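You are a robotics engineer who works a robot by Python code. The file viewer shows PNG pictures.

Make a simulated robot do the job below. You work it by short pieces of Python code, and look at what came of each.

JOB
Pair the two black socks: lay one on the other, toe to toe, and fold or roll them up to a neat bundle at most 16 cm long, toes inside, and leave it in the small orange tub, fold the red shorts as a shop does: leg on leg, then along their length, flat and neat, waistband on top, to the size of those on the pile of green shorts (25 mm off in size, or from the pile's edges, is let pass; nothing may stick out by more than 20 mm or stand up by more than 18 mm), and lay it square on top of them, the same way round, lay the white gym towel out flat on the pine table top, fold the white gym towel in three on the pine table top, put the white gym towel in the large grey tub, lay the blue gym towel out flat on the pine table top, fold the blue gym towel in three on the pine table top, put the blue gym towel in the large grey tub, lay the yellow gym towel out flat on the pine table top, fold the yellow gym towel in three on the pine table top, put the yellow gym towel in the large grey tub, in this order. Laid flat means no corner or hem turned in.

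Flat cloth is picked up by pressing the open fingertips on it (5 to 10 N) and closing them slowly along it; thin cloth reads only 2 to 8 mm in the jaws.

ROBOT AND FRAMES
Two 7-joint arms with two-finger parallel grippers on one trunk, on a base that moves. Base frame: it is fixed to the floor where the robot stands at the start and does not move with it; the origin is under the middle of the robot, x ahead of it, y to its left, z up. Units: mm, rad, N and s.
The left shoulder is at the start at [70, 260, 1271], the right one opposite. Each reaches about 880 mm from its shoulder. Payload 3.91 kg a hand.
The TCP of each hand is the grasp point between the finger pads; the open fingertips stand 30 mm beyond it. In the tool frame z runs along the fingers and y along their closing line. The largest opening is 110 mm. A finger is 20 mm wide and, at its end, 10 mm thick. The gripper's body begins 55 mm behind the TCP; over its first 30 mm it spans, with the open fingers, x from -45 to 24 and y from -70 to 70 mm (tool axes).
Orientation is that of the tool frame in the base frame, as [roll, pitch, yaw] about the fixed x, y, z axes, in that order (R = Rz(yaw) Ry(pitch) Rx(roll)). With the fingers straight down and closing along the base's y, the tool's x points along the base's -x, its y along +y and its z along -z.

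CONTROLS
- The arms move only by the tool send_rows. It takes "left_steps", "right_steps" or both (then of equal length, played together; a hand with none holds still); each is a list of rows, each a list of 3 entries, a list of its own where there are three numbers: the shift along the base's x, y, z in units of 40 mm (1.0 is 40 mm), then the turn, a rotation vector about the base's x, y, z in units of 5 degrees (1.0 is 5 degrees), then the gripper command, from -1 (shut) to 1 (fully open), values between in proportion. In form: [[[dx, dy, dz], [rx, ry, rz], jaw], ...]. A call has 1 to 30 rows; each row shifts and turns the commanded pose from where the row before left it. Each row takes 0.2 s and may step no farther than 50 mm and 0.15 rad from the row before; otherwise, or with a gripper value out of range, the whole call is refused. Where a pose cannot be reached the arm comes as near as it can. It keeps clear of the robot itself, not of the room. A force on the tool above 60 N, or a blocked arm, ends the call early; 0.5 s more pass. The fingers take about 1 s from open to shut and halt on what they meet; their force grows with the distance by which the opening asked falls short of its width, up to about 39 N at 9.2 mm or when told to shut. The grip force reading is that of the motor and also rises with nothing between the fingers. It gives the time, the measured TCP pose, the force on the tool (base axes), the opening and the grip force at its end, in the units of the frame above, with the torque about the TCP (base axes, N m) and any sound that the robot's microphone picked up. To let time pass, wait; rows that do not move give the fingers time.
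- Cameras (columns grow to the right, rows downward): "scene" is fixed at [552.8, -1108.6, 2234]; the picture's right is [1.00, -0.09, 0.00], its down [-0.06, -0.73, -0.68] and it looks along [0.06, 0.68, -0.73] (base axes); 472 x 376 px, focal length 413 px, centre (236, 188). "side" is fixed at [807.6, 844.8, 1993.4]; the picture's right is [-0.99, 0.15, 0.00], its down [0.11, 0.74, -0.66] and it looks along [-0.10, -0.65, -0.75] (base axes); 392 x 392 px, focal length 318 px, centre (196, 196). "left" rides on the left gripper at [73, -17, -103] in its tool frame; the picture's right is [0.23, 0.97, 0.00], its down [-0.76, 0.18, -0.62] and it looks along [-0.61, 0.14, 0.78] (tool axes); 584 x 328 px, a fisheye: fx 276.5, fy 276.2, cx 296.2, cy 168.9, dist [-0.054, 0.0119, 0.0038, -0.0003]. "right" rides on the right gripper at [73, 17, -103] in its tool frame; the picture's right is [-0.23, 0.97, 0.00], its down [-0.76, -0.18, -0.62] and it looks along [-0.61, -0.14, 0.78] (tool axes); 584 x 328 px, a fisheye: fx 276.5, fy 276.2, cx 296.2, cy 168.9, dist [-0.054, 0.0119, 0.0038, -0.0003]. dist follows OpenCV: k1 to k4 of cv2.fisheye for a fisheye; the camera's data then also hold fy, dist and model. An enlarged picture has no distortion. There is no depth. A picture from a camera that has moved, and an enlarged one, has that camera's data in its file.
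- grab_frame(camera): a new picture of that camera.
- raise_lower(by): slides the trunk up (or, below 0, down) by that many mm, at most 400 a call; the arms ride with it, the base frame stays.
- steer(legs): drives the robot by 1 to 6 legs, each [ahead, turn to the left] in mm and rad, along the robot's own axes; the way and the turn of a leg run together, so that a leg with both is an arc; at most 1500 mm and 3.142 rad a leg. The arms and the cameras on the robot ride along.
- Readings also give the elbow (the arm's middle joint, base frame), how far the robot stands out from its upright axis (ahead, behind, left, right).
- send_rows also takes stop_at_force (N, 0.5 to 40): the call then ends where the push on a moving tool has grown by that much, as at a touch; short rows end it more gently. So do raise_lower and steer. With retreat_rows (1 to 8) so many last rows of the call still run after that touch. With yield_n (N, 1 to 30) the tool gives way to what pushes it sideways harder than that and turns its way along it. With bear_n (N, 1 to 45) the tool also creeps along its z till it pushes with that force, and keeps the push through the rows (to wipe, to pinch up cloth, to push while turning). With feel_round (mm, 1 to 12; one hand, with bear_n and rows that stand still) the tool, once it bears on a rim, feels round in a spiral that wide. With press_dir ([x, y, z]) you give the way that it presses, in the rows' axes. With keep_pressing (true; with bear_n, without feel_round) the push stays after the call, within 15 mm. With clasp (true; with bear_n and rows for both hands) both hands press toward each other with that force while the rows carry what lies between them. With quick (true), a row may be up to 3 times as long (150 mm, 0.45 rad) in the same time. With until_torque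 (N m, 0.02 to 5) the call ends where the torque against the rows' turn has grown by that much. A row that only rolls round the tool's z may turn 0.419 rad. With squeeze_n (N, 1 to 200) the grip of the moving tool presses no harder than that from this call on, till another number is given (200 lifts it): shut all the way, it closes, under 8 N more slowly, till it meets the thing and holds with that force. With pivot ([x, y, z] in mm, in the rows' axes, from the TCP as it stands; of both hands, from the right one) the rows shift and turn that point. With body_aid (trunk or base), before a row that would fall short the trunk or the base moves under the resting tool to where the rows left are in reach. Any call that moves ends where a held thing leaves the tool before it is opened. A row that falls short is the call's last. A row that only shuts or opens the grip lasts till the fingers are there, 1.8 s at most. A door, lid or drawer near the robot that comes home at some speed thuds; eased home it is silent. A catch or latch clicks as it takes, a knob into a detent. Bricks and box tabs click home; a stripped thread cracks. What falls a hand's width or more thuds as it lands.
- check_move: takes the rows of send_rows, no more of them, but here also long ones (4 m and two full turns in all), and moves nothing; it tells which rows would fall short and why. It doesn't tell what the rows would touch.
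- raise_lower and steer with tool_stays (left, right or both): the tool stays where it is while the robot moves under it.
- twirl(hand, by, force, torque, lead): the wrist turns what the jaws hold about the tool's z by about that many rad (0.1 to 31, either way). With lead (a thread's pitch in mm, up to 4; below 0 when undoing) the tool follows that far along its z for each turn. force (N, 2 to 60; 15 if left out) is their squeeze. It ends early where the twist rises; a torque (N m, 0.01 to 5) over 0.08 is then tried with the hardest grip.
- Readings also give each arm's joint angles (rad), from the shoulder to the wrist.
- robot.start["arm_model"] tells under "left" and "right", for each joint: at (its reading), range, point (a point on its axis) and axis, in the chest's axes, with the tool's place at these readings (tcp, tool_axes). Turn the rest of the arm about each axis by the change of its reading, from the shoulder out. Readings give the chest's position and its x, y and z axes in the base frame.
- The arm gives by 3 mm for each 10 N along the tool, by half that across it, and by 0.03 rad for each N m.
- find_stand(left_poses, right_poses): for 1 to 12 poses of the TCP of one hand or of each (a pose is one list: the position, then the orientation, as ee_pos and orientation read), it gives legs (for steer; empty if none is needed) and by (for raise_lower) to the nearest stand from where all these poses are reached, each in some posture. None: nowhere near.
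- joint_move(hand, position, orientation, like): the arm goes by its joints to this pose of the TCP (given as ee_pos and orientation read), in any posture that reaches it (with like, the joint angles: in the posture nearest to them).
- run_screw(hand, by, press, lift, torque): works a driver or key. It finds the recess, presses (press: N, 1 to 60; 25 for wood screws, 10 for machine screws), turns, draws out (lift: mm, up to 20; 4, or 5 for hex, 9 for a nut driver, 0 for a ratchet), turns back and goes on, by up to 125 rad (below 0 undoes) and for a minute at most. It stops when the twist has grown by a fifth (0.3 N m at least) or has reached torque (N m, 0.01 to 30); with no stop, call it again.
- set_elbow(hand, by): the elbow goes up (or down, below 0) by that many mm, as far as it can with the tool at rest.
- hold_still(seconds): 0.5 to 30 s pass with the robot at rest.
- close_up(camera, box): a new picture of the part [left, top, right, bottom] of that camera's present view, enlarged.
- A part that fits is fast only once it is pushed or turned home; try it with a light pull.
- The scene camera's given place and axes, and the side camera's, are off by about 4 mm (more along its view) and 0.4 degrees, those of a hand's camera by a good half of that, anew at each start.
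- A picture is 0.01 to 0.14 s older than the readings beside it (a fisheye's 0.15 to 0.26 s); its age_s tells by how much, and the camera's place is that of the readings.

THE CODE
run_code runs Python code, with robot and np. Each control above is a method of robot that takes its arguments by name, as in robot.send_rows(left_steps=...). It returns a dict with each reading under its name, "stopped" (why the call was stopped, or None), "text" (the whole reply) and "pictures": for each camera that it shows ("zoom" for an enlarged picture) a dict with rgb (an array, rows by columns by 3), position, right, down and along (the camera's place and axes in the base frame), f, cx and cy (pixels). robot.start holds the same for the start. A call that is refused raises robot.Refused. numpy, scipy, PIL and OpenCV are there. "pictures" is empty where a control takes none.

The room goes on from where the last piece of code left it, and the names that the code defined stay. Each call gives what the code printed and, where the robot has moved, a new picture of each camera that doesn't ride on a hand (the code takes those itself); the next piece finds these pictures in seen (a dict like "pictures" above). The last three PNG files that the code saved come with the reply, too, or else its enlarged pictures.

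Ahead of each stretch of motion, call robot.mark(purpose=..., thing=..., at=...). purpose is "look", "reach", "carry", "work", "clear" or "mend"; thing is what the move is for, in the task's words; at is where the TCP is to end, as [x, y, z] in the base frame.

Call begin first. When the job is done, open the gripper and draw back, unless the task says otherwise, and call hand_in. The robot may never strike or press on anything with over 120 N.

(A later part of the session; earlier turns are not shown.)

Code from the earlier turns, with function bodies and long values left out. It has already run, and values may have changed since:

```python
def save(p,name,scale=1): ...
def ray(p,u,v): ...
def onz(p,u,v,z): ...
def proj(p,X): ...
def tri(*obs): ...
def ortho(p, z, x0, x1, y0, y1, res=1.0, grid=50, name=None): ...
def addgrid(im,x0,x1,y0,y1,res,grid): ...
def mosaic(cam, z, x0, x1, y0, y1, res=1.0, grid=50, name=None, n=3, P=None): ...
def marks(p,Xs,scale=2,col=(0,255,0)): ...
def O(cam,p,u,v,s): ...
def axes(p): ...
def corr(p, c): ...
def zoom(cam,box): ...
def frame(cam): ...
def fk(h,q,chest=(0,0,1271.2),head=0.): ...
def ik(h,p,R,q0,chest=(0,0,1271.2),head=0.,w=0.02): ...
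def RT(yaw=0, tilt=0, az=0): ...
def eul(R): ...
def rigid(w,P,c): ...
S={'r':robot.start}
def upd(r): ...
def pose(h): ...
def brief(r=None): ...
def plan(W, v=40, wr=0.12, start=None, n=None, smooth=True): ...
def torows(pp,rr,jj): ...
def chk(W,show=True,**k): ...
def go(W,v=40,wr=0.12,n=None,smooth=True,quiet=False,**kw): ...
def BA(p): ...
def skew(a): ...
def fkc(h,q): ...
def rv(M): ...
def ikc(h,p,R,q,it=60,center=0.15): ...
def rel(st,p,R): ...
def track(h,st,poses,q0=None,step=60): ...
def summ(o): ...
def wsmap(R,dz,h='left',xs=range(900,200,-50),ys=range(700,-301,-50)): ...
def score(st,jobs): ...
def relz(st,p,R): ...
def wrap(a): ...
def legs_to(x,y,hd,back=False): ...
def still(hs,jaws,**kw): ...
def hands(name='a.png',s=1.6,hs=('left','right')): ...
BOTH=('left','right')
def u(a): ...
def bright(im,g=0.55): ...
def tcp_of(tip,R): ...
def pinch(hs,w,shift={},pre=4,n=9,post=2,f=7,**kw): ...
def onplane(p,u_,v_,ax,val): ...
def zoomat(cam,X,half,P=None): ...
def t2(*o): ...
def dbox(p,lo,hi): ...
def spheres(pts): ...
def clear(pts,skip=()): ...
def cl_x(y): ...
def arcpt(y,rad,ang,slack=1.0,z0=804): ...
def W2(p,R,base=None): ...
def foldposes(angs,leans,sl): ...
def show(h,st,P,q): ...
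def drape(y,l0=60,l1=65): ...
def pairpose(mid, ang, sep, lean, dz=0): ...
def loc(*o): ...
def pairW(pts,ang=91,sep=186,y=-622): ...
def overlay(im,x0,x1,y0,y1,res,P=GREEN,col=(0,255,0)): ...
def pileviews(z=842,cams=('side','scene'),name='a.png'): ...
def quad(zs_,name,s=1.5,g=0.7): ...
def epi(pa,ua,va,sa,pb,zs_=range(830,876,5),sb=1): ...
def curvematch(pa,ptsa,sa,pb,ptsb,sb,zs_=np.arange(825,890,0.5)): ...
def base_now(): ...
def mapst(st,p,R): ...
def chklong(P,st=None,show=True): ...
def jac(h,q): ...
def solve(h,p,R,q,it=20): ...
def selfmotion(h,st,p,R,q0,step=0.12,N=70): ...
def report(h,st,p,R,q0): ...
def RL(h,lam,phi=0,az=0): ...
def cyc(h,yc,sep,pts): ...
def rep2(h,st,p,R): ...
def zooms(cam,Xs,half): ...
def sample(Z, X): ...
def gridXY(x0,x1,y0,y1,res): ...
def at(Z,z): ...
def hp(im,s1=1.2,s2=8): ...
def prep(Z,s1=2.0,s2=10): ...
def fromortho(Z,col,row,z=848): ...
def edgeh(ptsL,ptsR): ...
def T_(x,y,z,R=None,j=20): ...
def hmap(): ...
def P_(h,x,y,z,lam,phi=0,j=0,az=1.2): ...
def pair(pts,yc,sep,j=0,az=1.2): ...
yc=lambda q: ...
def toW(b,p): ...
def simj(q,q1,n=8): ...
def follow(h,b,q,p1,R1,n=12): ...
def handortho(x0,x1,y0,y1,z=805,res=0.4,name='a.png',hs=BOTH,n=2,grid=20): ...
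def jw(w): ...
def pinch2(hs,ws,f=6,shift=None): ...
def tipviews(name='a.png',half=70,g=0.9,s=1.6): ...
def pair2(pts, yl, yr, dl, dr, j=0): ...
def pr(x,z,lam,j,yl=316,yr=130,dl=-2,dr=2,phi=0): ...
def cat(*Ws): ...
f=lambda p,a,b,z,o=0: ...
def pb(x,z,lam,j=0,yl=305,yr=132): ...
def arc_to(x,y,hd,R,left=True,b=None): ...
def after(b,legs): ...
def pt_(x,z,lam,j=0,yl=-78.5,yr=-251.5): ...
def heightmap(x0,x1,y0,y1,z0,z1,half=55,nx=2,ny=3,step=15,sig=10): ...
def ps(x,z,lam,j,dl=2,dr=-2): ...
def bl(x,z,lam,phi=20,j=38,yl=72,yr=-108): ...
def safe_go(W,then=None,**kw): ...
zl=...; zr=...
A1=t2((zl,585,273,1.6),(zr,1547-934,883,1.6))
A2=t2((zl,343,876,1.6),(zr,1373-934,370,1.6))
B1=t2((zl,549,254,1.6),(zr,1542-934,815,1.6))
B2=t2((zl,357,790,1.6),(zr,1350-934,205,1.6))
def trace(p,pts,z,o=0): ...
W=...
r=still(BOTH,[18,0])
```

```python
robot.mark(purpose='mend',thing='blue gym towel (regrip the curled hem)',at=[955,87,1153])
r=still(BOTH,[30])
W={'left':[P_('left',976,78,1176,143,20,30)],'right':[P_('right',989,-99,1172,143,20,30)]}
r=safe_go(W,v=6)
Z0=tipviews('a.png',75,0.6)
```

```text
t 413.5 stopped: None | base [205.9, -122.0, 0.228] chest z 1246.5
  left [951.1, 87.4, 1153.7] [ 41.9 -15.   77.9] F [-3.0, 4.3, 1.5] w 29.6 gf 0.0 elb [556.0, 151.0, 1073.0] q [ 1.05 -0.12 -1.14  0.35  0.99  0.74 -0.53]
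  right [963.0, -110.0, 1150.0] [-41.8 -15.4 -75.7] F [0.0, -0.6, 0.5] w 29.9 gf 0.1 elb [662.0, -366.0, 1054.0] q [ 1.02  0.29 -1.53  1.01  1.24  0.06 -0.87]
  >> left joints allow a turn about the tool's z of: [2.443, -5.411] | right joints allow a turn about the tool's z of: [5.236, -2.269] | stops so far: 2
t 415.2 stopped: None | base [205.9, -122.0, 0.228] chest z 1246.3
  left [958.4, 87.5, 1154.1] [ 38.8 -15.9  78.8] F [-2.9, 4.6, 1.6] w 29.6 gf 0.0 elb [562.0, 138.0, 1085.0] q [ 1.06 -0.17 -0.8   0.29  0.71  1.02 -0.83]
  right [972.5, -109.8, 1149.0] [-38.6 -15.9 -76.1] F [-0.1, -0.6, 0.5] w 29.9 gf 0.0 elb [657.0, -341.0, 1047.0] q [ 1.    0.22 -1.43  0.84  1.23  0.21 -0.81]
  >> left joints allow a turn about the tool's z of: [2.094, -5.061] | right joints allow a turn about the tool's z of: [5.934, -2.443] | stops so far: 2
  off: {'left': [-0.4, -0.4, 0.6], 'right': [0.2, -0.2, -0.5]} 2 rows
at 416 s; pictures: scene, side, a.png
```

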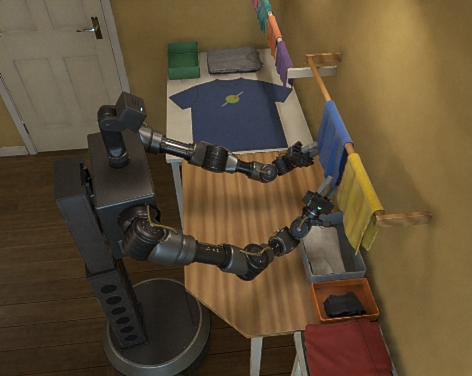

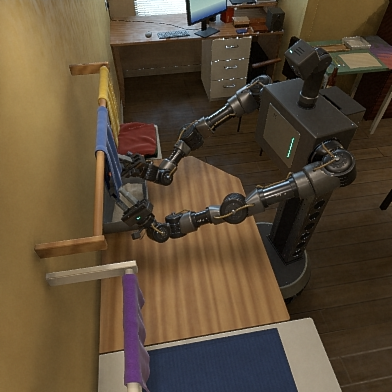

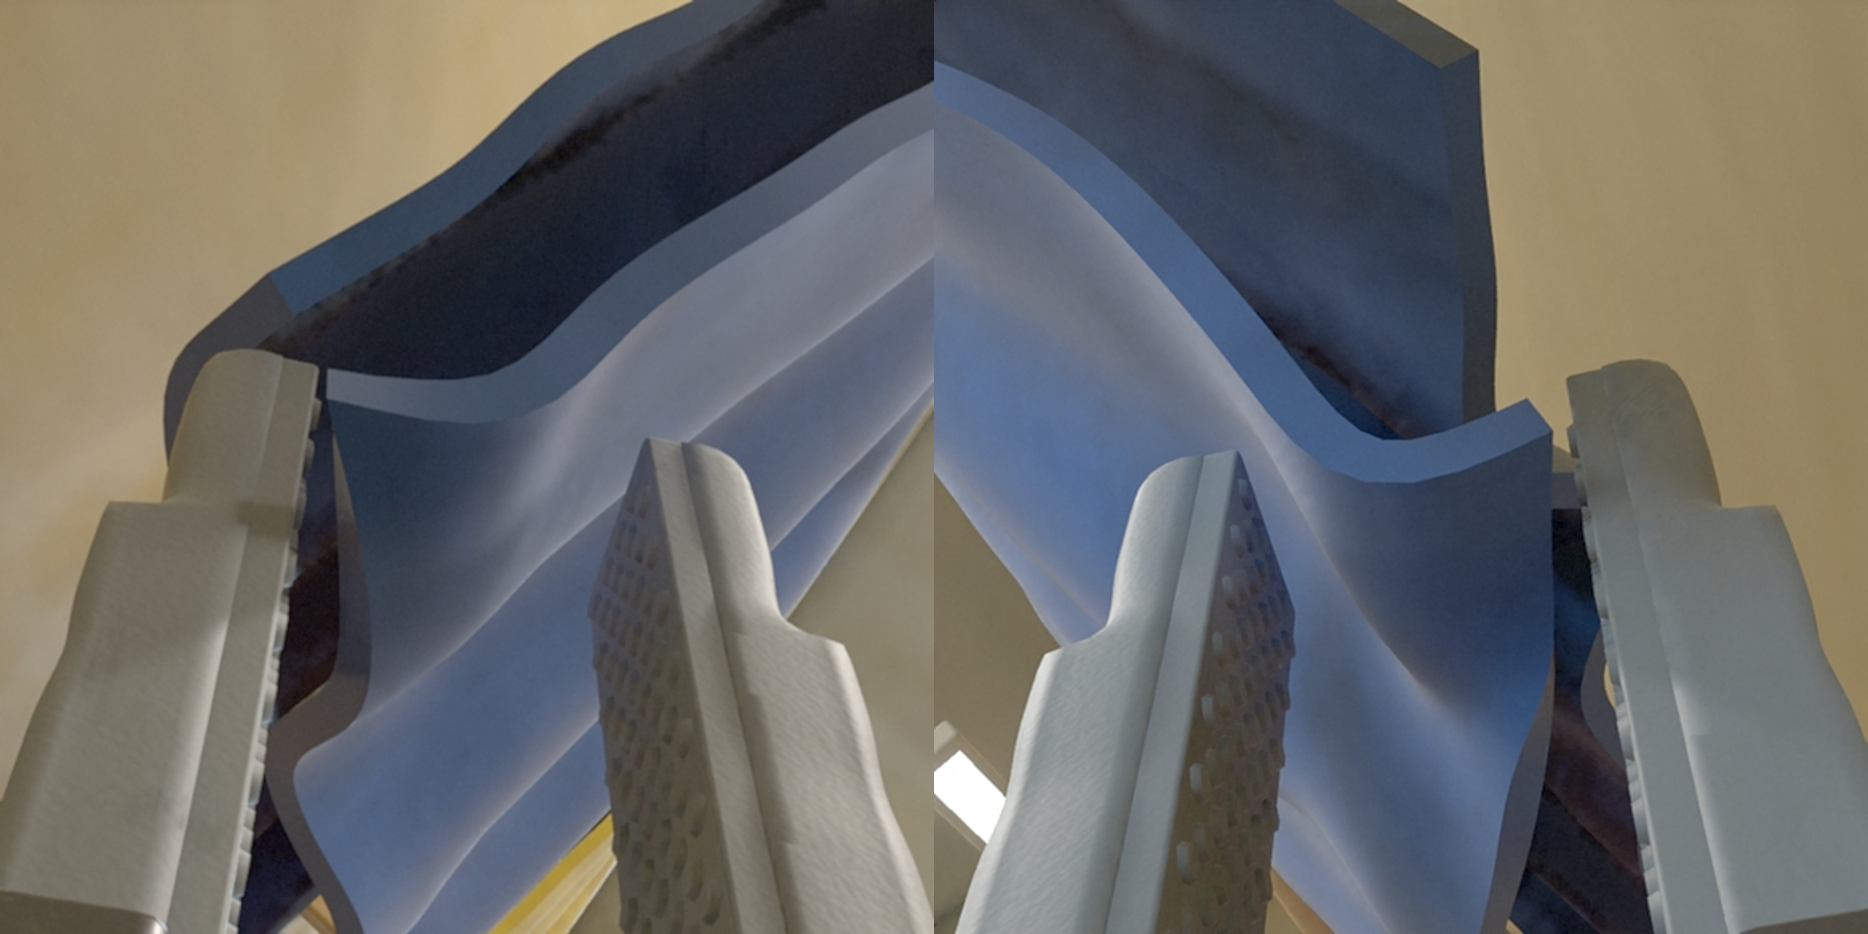

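```python
W={'left':[P_('left',973,78,1158,143,20,34),P_('left',978,78,1163,143,20,34),P_('left',979,78,1181,143,20,32)],'right':[P_('right',987,-99,1154,143,20,34),P_('right',992,-99,1159,143,20,34),P_('right',993,-99,1176,143,20,32)]}
r=safe_go(W,v=9)
Z0=tipviews('a.png',75,0.6)
```

```text
t 418.1 stopped: None | base [205.9, -122.0, 0.228] chest z 1246.3
  left [961.7, 88.3, 1158.3] [ 38.9 -15.8  78.8] F [-2.9, 4.4, 1.3] w 31.7 gf 0.1 elb [558.0, 153.0, 1076.0] q [ 1.04 -0.13 -0.79  0.41  0.61  0.97 -0.92]
  right [976.3, -109.3, 1153.3] [-38.6 -15.9 -76.9] F [0.1, -0.5, 0.3] w 30.9 gf 0.1 elb [656.0, -341.0, 1045.0] q [ 0.99  0.22 -1.36  0.86  1.19  0.24 -0.86]
  >> left joints allow a turn about the tool's z of: [2.094, -5.061] | right joints allow a turn about the tool's z of: [5.934, -2.443] | stops so far: 2
  off: {'left': [-0.1, 0.4, -0.2], 'right': [0.0, 0.3, -0.2]} 7 rows
at 418 s; pictures: scene, side, a.png
```

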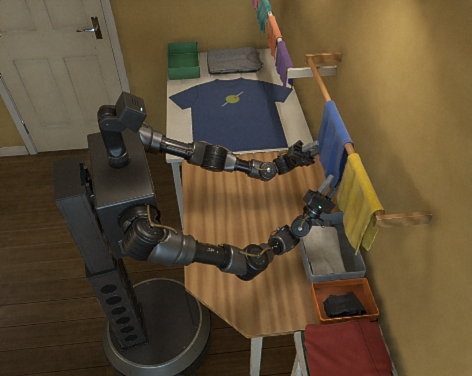

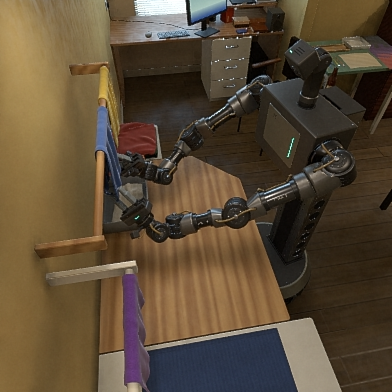

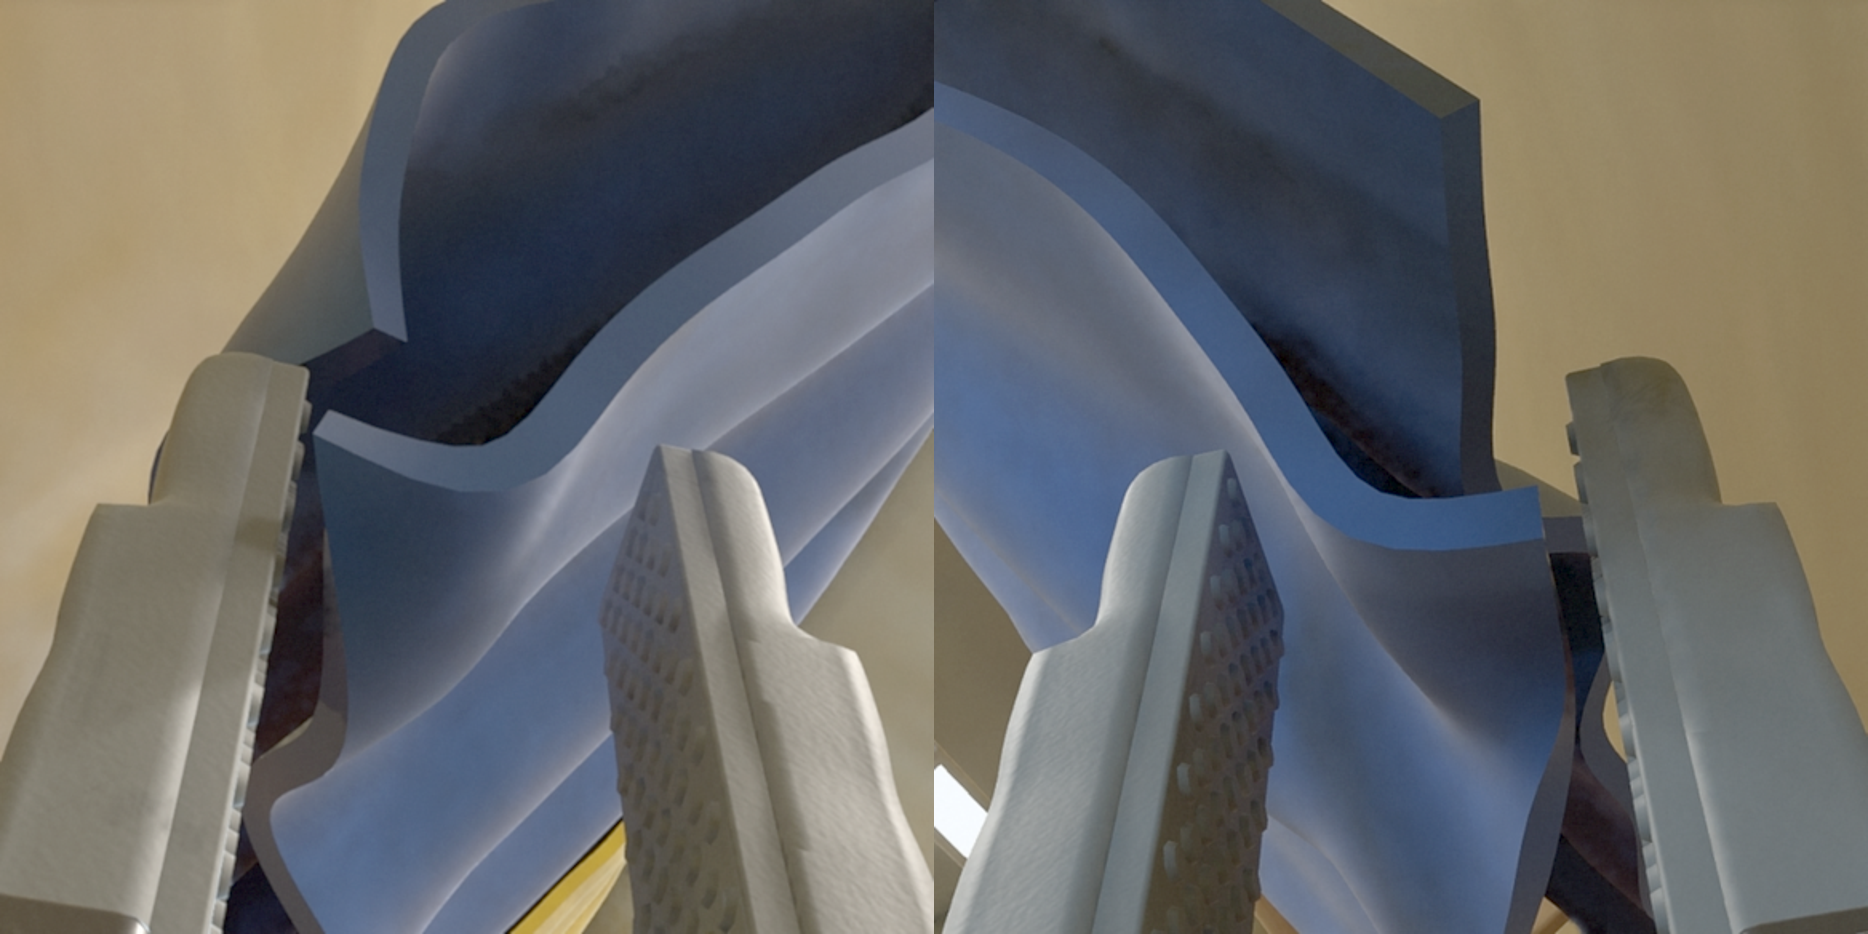

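```python
def wipe(steps):
    W={}
    for h in BOTH:
        p,R=pose(h)[:2]; W[h]=[(p-d*R[:,2],R,w) for d,w in steps]
    return W
r=go(wipe([(3,25),(8,19),(14,13)]),n=[2,3,3],smooth=False)
Z0=tipviews('a.png',75,0.6)
```

```text
t 420.1 stopped: None | base [205.9, -122.0, 0.228] chest z 1246.3
  left [954.2, 93.5, 1148.4] [ 38.5 -15.9  78.9] F [-3.0, 4.6, 1.6] w 12.5 gf 0.0 elb [553.0, 158.0, 1067.0] q [ 1.01 -0.11 -0.8   0.43  0.64  0.98 -0.91]
  right [968.9, -114.1, 1142.8] [-38.7 -15.8 -76.9] F [0.0, -0.5, 0.6] w 10.9 gf 0.0 elb [652.0, -348.0, 1038.0] q [ 0.96  0.24 -1.37  0.89  1.21  0.24 -0.87]
  >> left joints allow a turn about the tool's z of: [2.094, -5.061] | right joints allow a turn about the tool's z of: [5.585, -2.269] | stops so far: 2
  off: {'left': [0.5, 0.6, 0.6], 'right': [0.4, 0.1, 0.0]} 8 rows
at 420 s; pictures: scene, side, a.png
```

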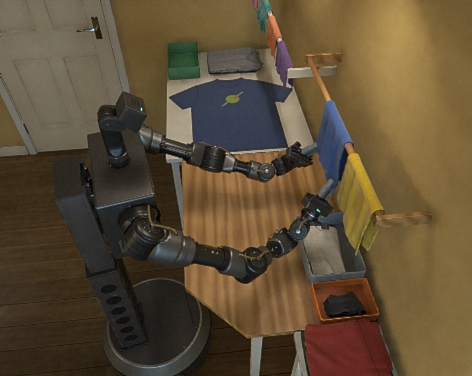

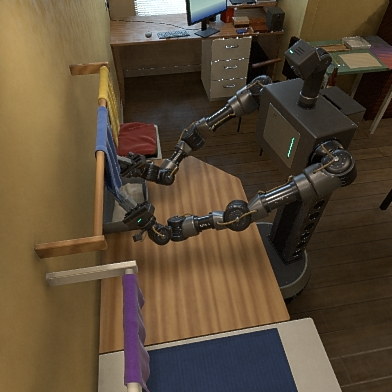

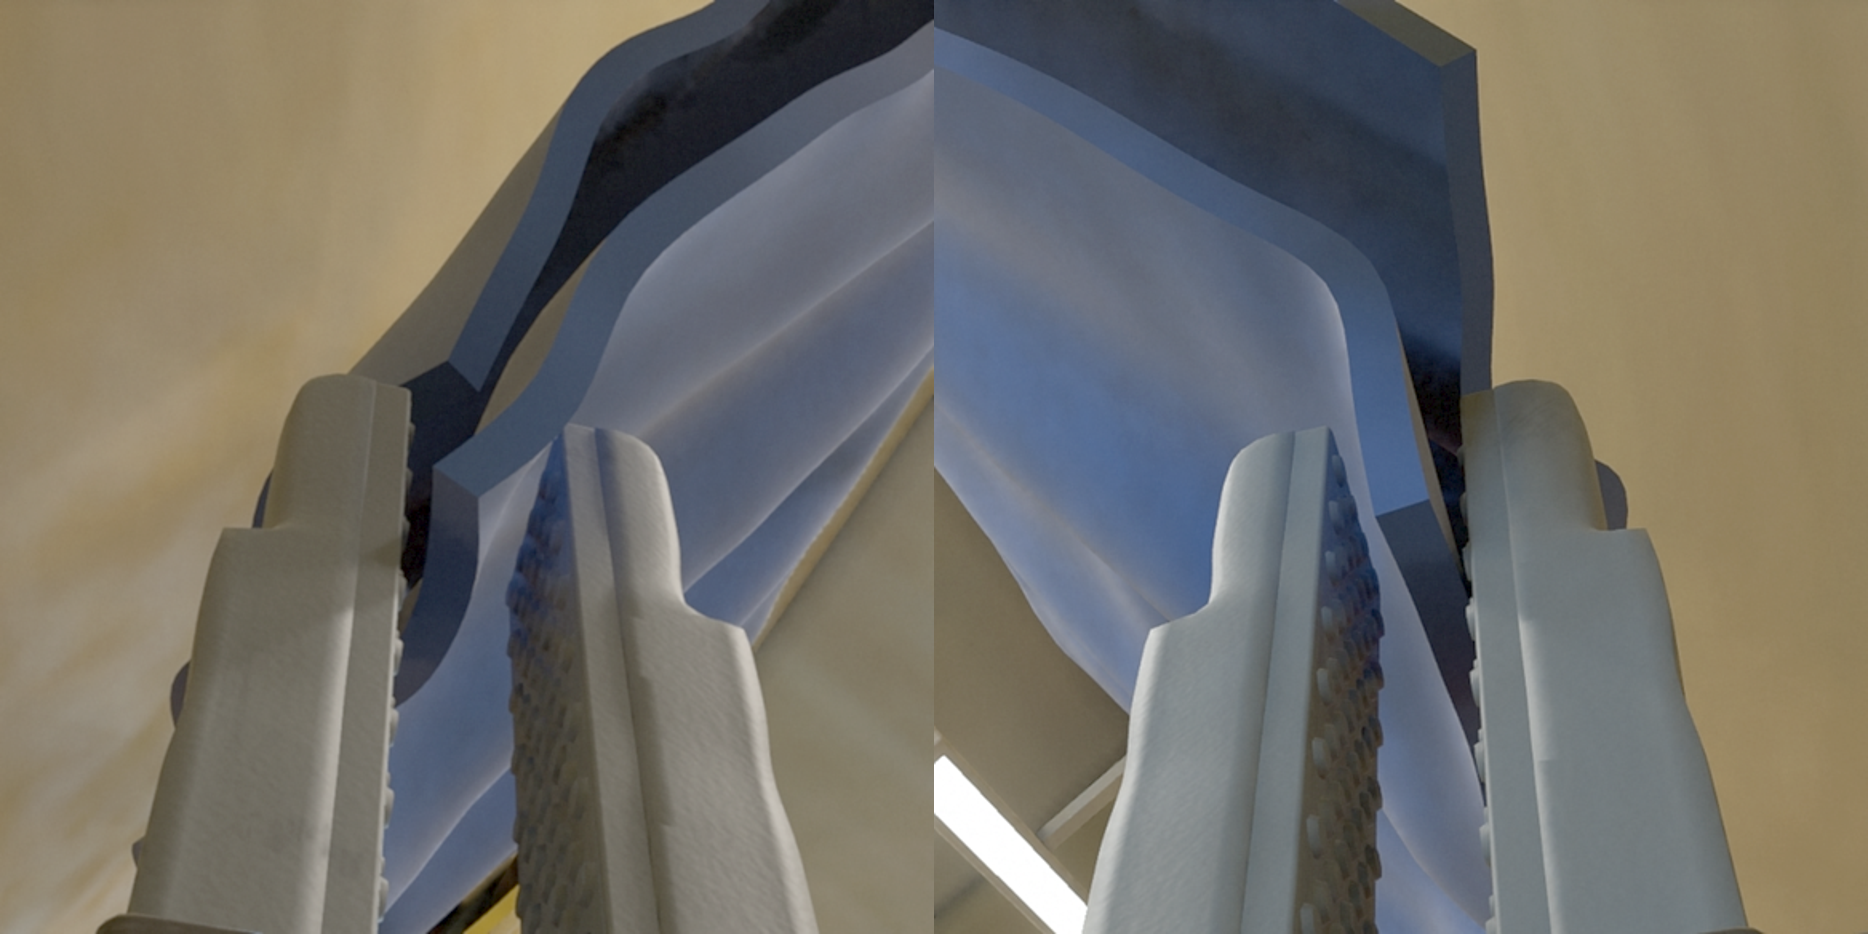

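```python
r=still(BOTH,[0])
robot.mark(purpose='carry',thing='blue gym towel',at=[800,90,1670])
W={'left':[P_('left',922,83,1180,138,20,0)],'right':[P_('right',932,-104,1178,138,20,0)]}
r=safe_go(W,v=14)
Z0=tipviews('a.png',90,0.6)
```

```text
t 425.4 stopped: None | base [205.9, -122.0, 0.228] chest z 1246.3
  left [954.5, 93.5, 1147.9] [ 38.5 -15.9  78.9] F [-2.8, 4.6, 2.0] w 4.4 gf 4.9 elb [553.0, 157.0, 1067.0] q [ 1.01 -0.11 -0.8   0.43  0.64  0.98 -0.91]
  right [968.8, -114.6, 1143.2] [-38.7 -15.8 -76.5] F [0.0, -0.5, 0.8] w 2.9 gf 39.2 elb [652.0, -349.0, 1038.0] q [ 0.96  0.24 -1.37  0.89  1.2   0.24 -0.86]
  >> left joints allow a turn about the tool's z of: [2.094, -5.061] | right joints allow a turn about the tool's z of: [5.585, -2.269] | stops so far: 2
t 427.6 stopped: None | base [205.9, -122.0, 0.228] chest z 1246.2
  left [902.4, 93.4, 1159.6] [ 43.7 -15.   77.8] F [-2.8, 4.6, 1.6] w 4.4 gf 5.0 elb [509.0, 264.0, 1032.0] q [ 0.94  0.21 -1.2   1.09  0.81  0.42 -0.87]
  right [913.4, -114.9, 1157.0] [-43.9 -14.6 -75. ] F [-0.3, -0.3, 0.5] w 2.9 gf 38.6 elb [649.0, -411.0, 1040.0] q [ 0.95  0.4  -1.46  1.39  1.2   0.01 -1.12]
  >> left joints allow a turn about the tool's z of: [2.618, -5.061] | right joints allow a turn about the tool's z of: [4.887, -1.92] | stops so far: 2
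  off: {'left': [-0.5, 0.5, 0.5], 'right': [0.0, -0.2, -0.1]} 5 rows
at 428 s; pictures: scene, side, a.png
```

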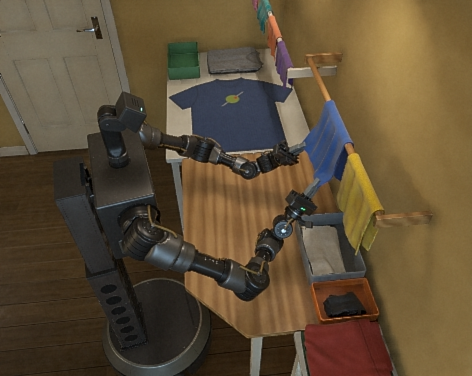

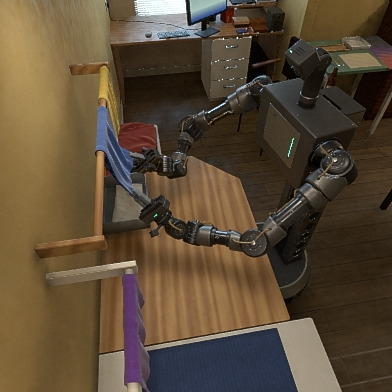

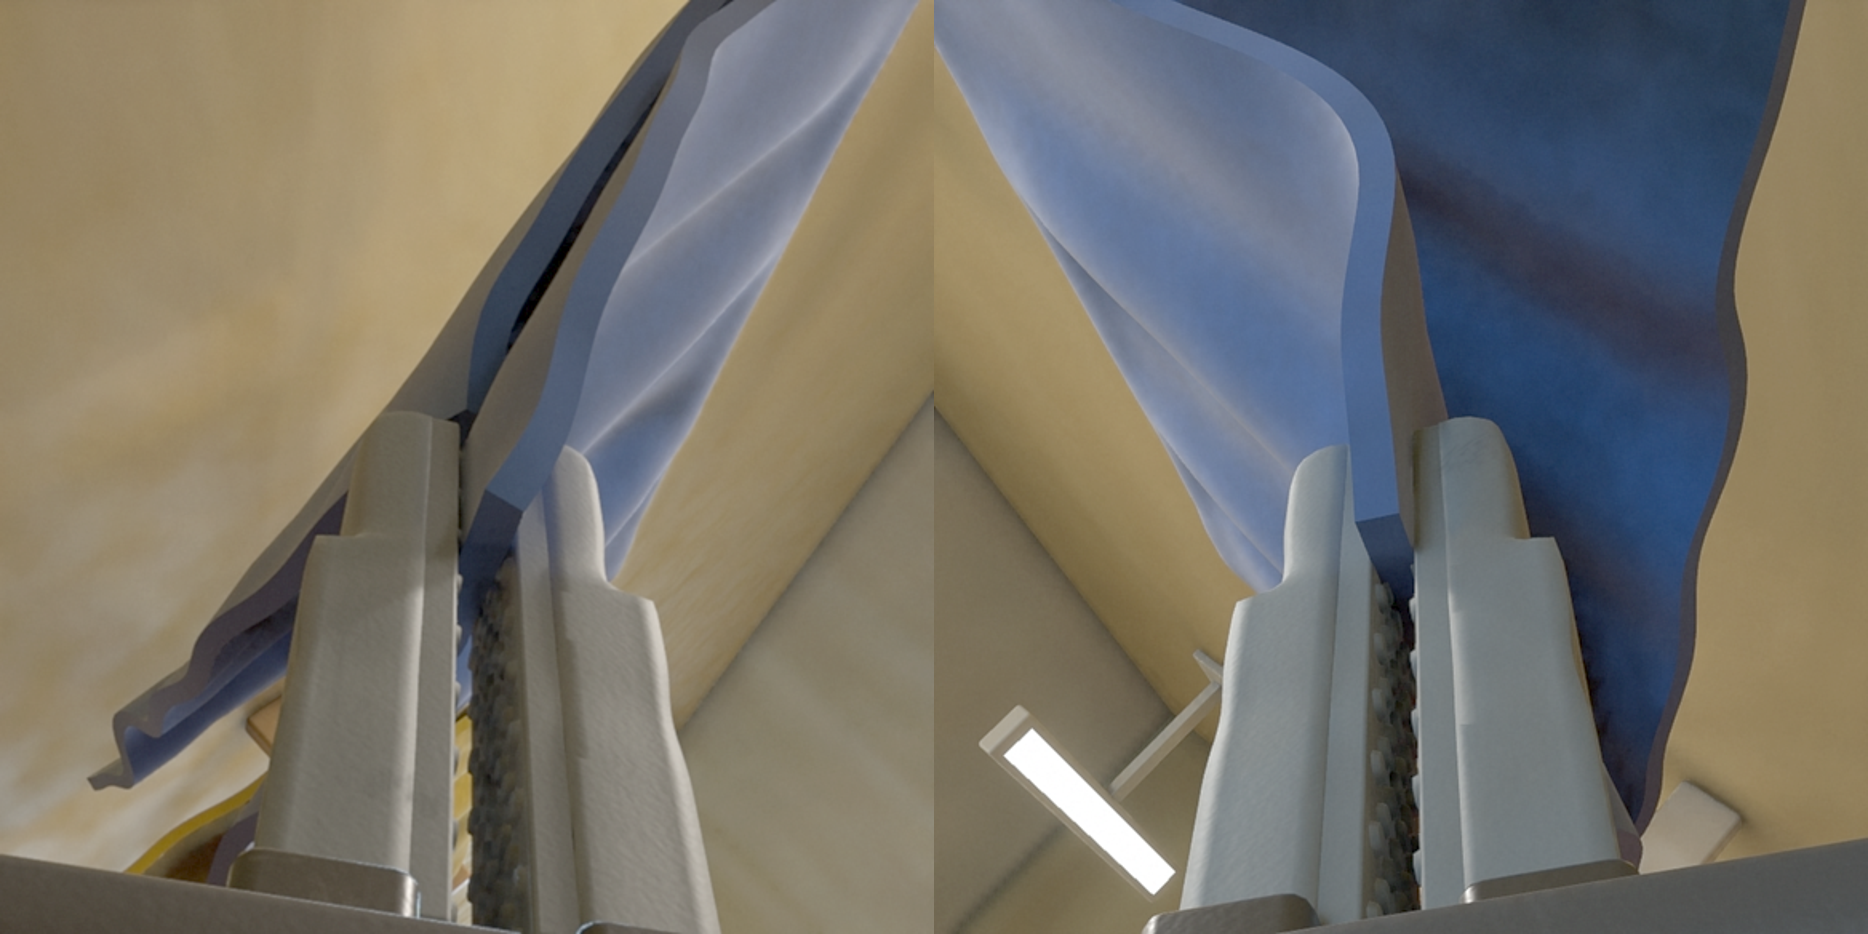

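```python
import inspect
brief(S['r'])
tipviews('a.png',60)
hands('b.png',1.5)
Zs=[zoomat('scene',[950,-10,1220],45), zoomat('side',[950,-10,1220],45)]
quad(Zs,'c.png',1.6,0.9)
```

```text
t 427.6 stopped: None | base [205.9, -122.0, 0.228] chest z 1246.2
  left [902.4, 93.4, 1159.6] [ 43.7 -15.   77.8] F [-2.8, 4.6, 1.6] w 4.4 gf 5.0 elb [509.0, 264.0, 1032.0] q [ 0.94  0.21 -1.2   1.09  0.81  0.42 -0.87]
  right [913.4, -114.9, 1157.0] [-43.9 -14.6 -75. ] F [-0.3, -0.3, 0.5] w 2.9 gf 38.6 elb [649.0, -411.0, 1040.0] q [ 0.95  0.4  -1.46  1.39  1.2   0.01 -1.12]
  >> left joints allow a turn about the tool's z of: [2.618, -5.061] | right joints allow a turn about the tool's z of: [4.887, -1.92] | stops so far: 2
at 428 s; pictures: a.png, b.png, c.png
```

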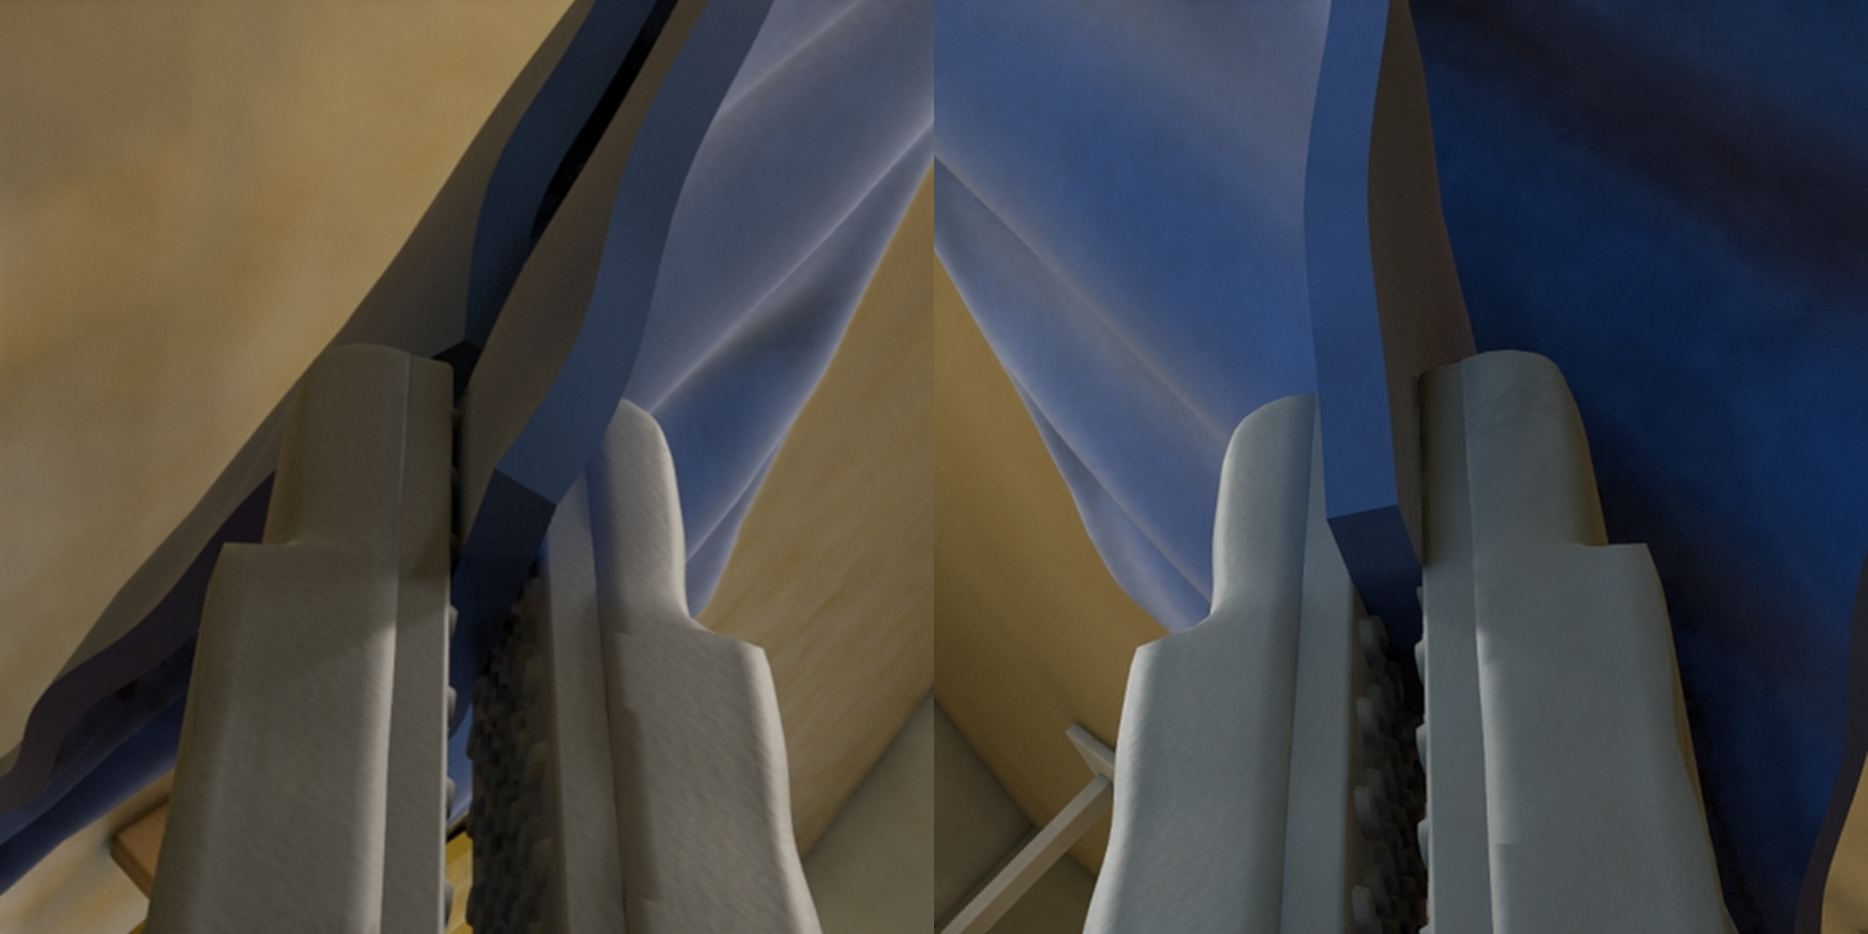

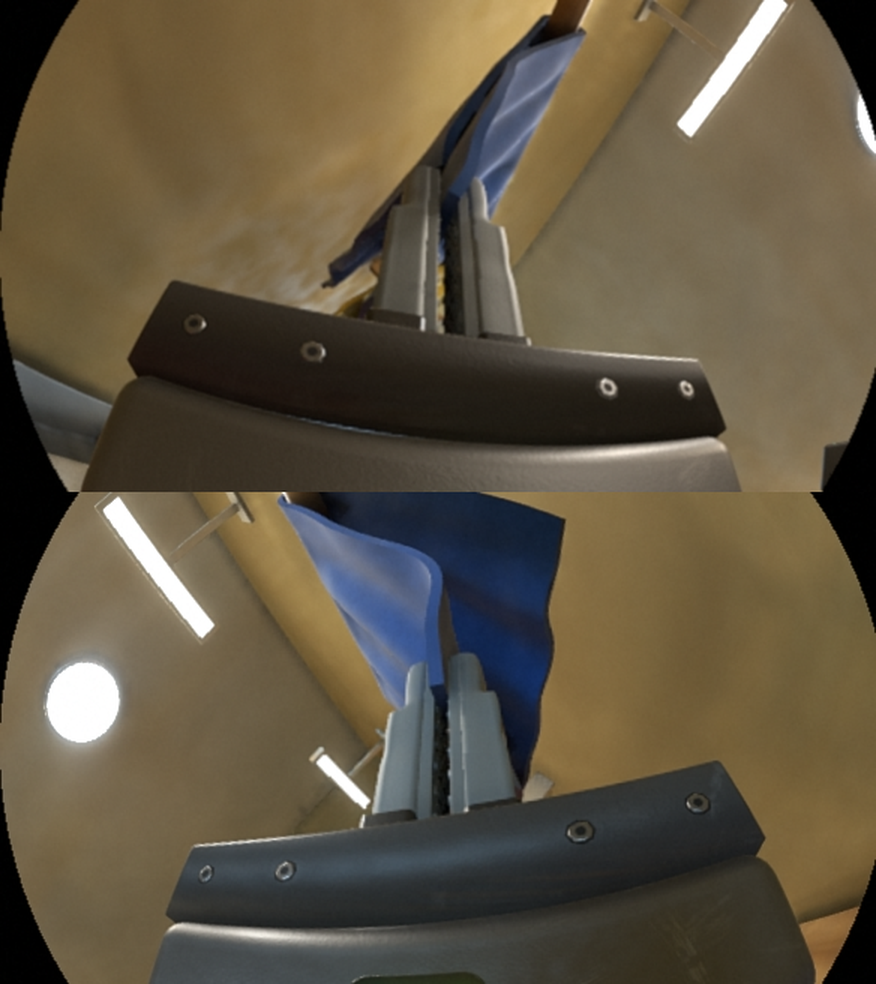

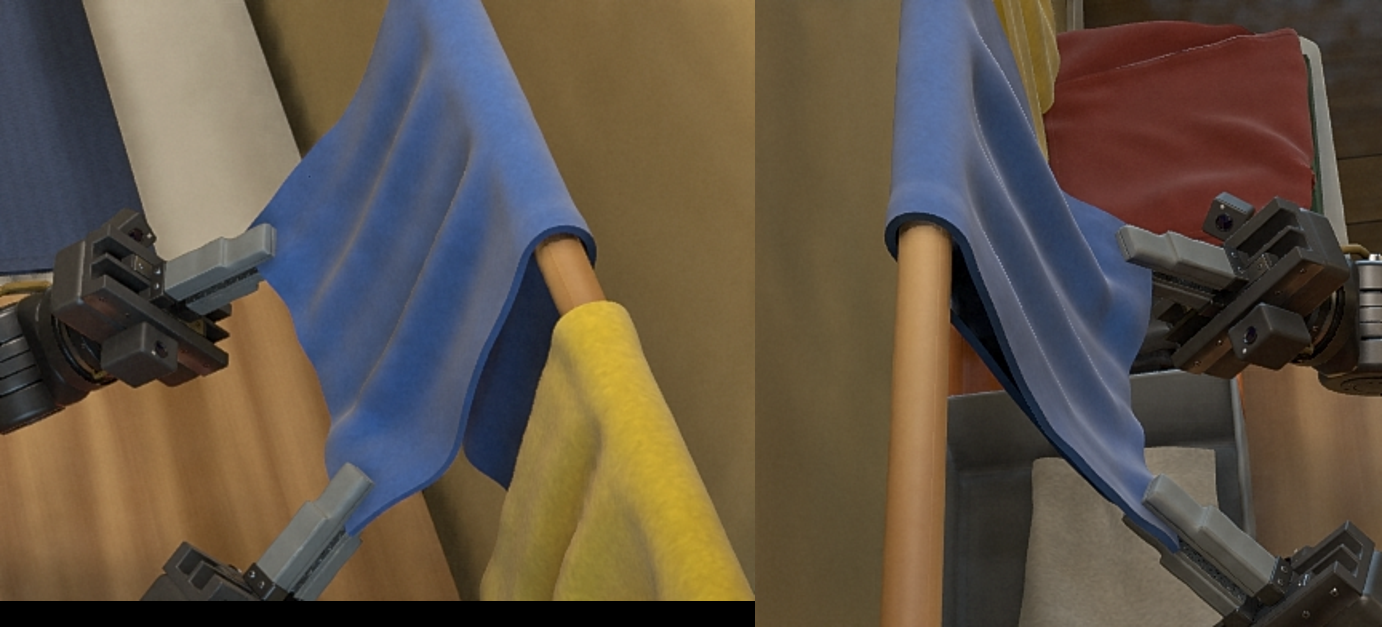

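```python
p,R=pose('left')[:2]; tip=p+30*R[:,2]
print(tip,R.round(2))
Z=[zoomat('side',tip,14), zoomat('scene',tip,14)]
quad(Z,'a.png',1.5,0.7)
P=frame('left'); u,v=proj(P,p+28*R[:,2])[0]; print(u,v)
z=zoom('left',[u-30,v-30,u+30,v+30]); quad([z],'b.png',1.8,0.45)
```

```text
[ 921.47903911   83.53186836 1180.54302377] [[ 0.2  -0.74  0.64]
 [ 0.94 -0.02 -0.33]
 [ 0.26  0.67  0.7 ]]
295.19353836064806 127.1468210204301
at 428 s; pictures: a.png, b.png
```

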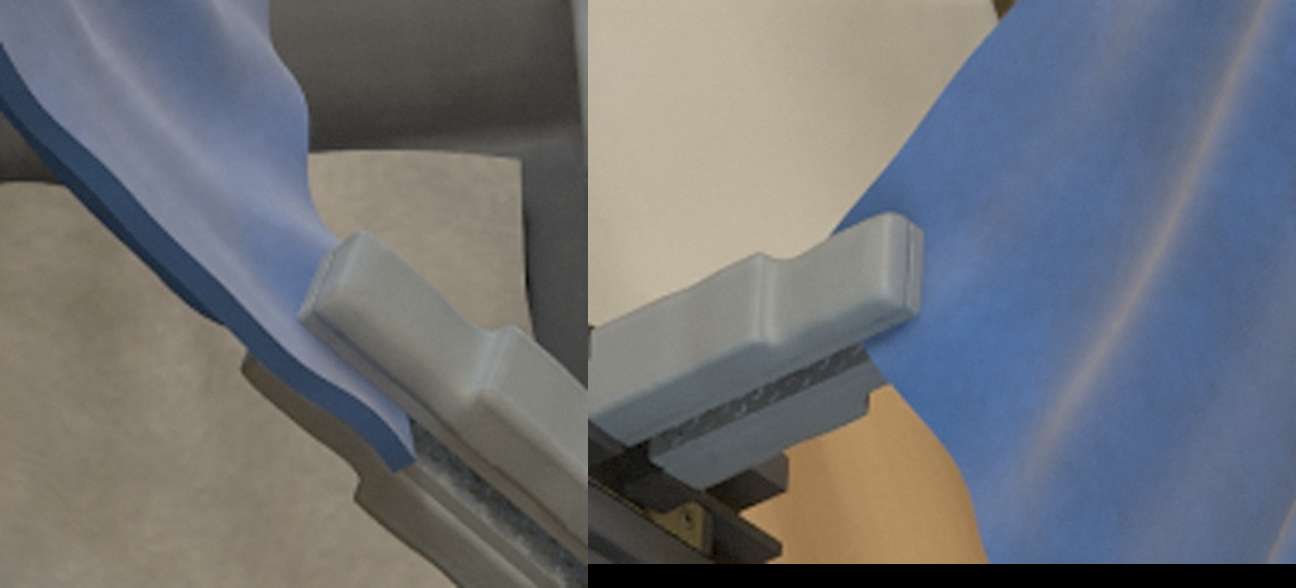

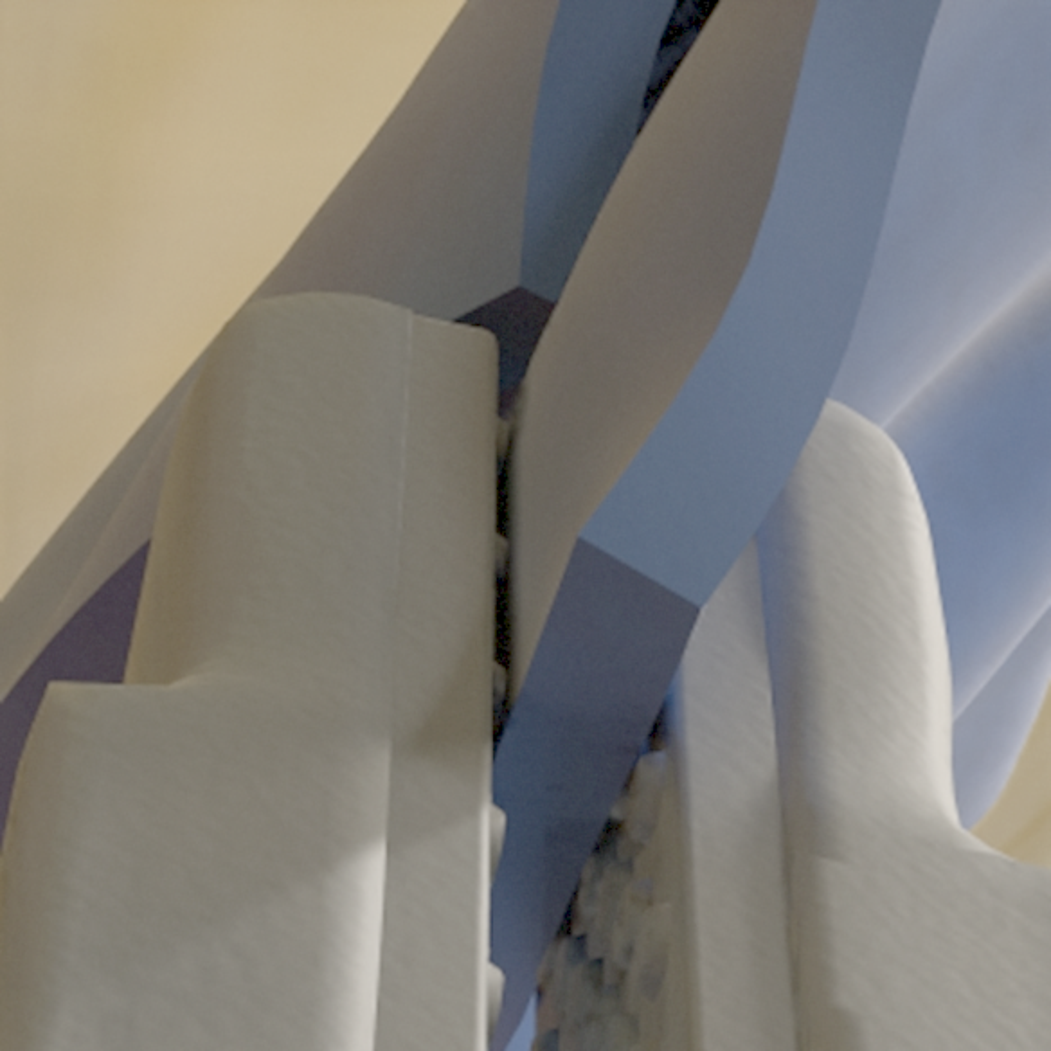

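```python
robot.mark(purpose="carry",thing="blue gym towel",at=[860,-8,1165])
W={'left':[P_('left',878,85,1184,134,20,0)],'right':[P_('right',882,-103,1184,134,20,0)]}
r=safe_go(W,v=12)
tipviews('a.png',60)
Zs=[zoomat('scene',[930,-10,1220],45), zoomat('side',[930,-10,1220],45)]
quad(Zs,'c.png',1.4,0.9)
```

```text
t 429.3 stopped: None | base [205.9, -122.0, 0.228] chest z 1246.4
  left [856.9, 94.9, 1164.6] [ 47.8 -13.8  76.5] F [-2.9, 4.8, 1.6] w 4.4 gf 4.2 elb [479.0, 315.0, 1027.0] q [ 0.9   0.36 -1.26  1.43  0.79  0.21 -0.96]
  right [861.4, -113.4, 1164.3] [-47.4 -13.5 -74.5] F [0.2, -0.5, 0.7] w 2.9 gf 39.0 elb [637.0, -432.0, 1028.0] q [ 0.9   0.45 -1.45  1.68  1.22 -0.1  -1.34]
  >> left joints allow a turn about the tool's z of: [2.269, -4.712] | right joints allow a turn about the tool's z of: [4.712, -1.745] | stops so far: 2
  off: {'left': [-0.6, 0.1, 0.2], 'right': [-0.5, 0.3, -0.1]} 5 rows
at 434 s; pictures: scene, side, a.png, c.png
```

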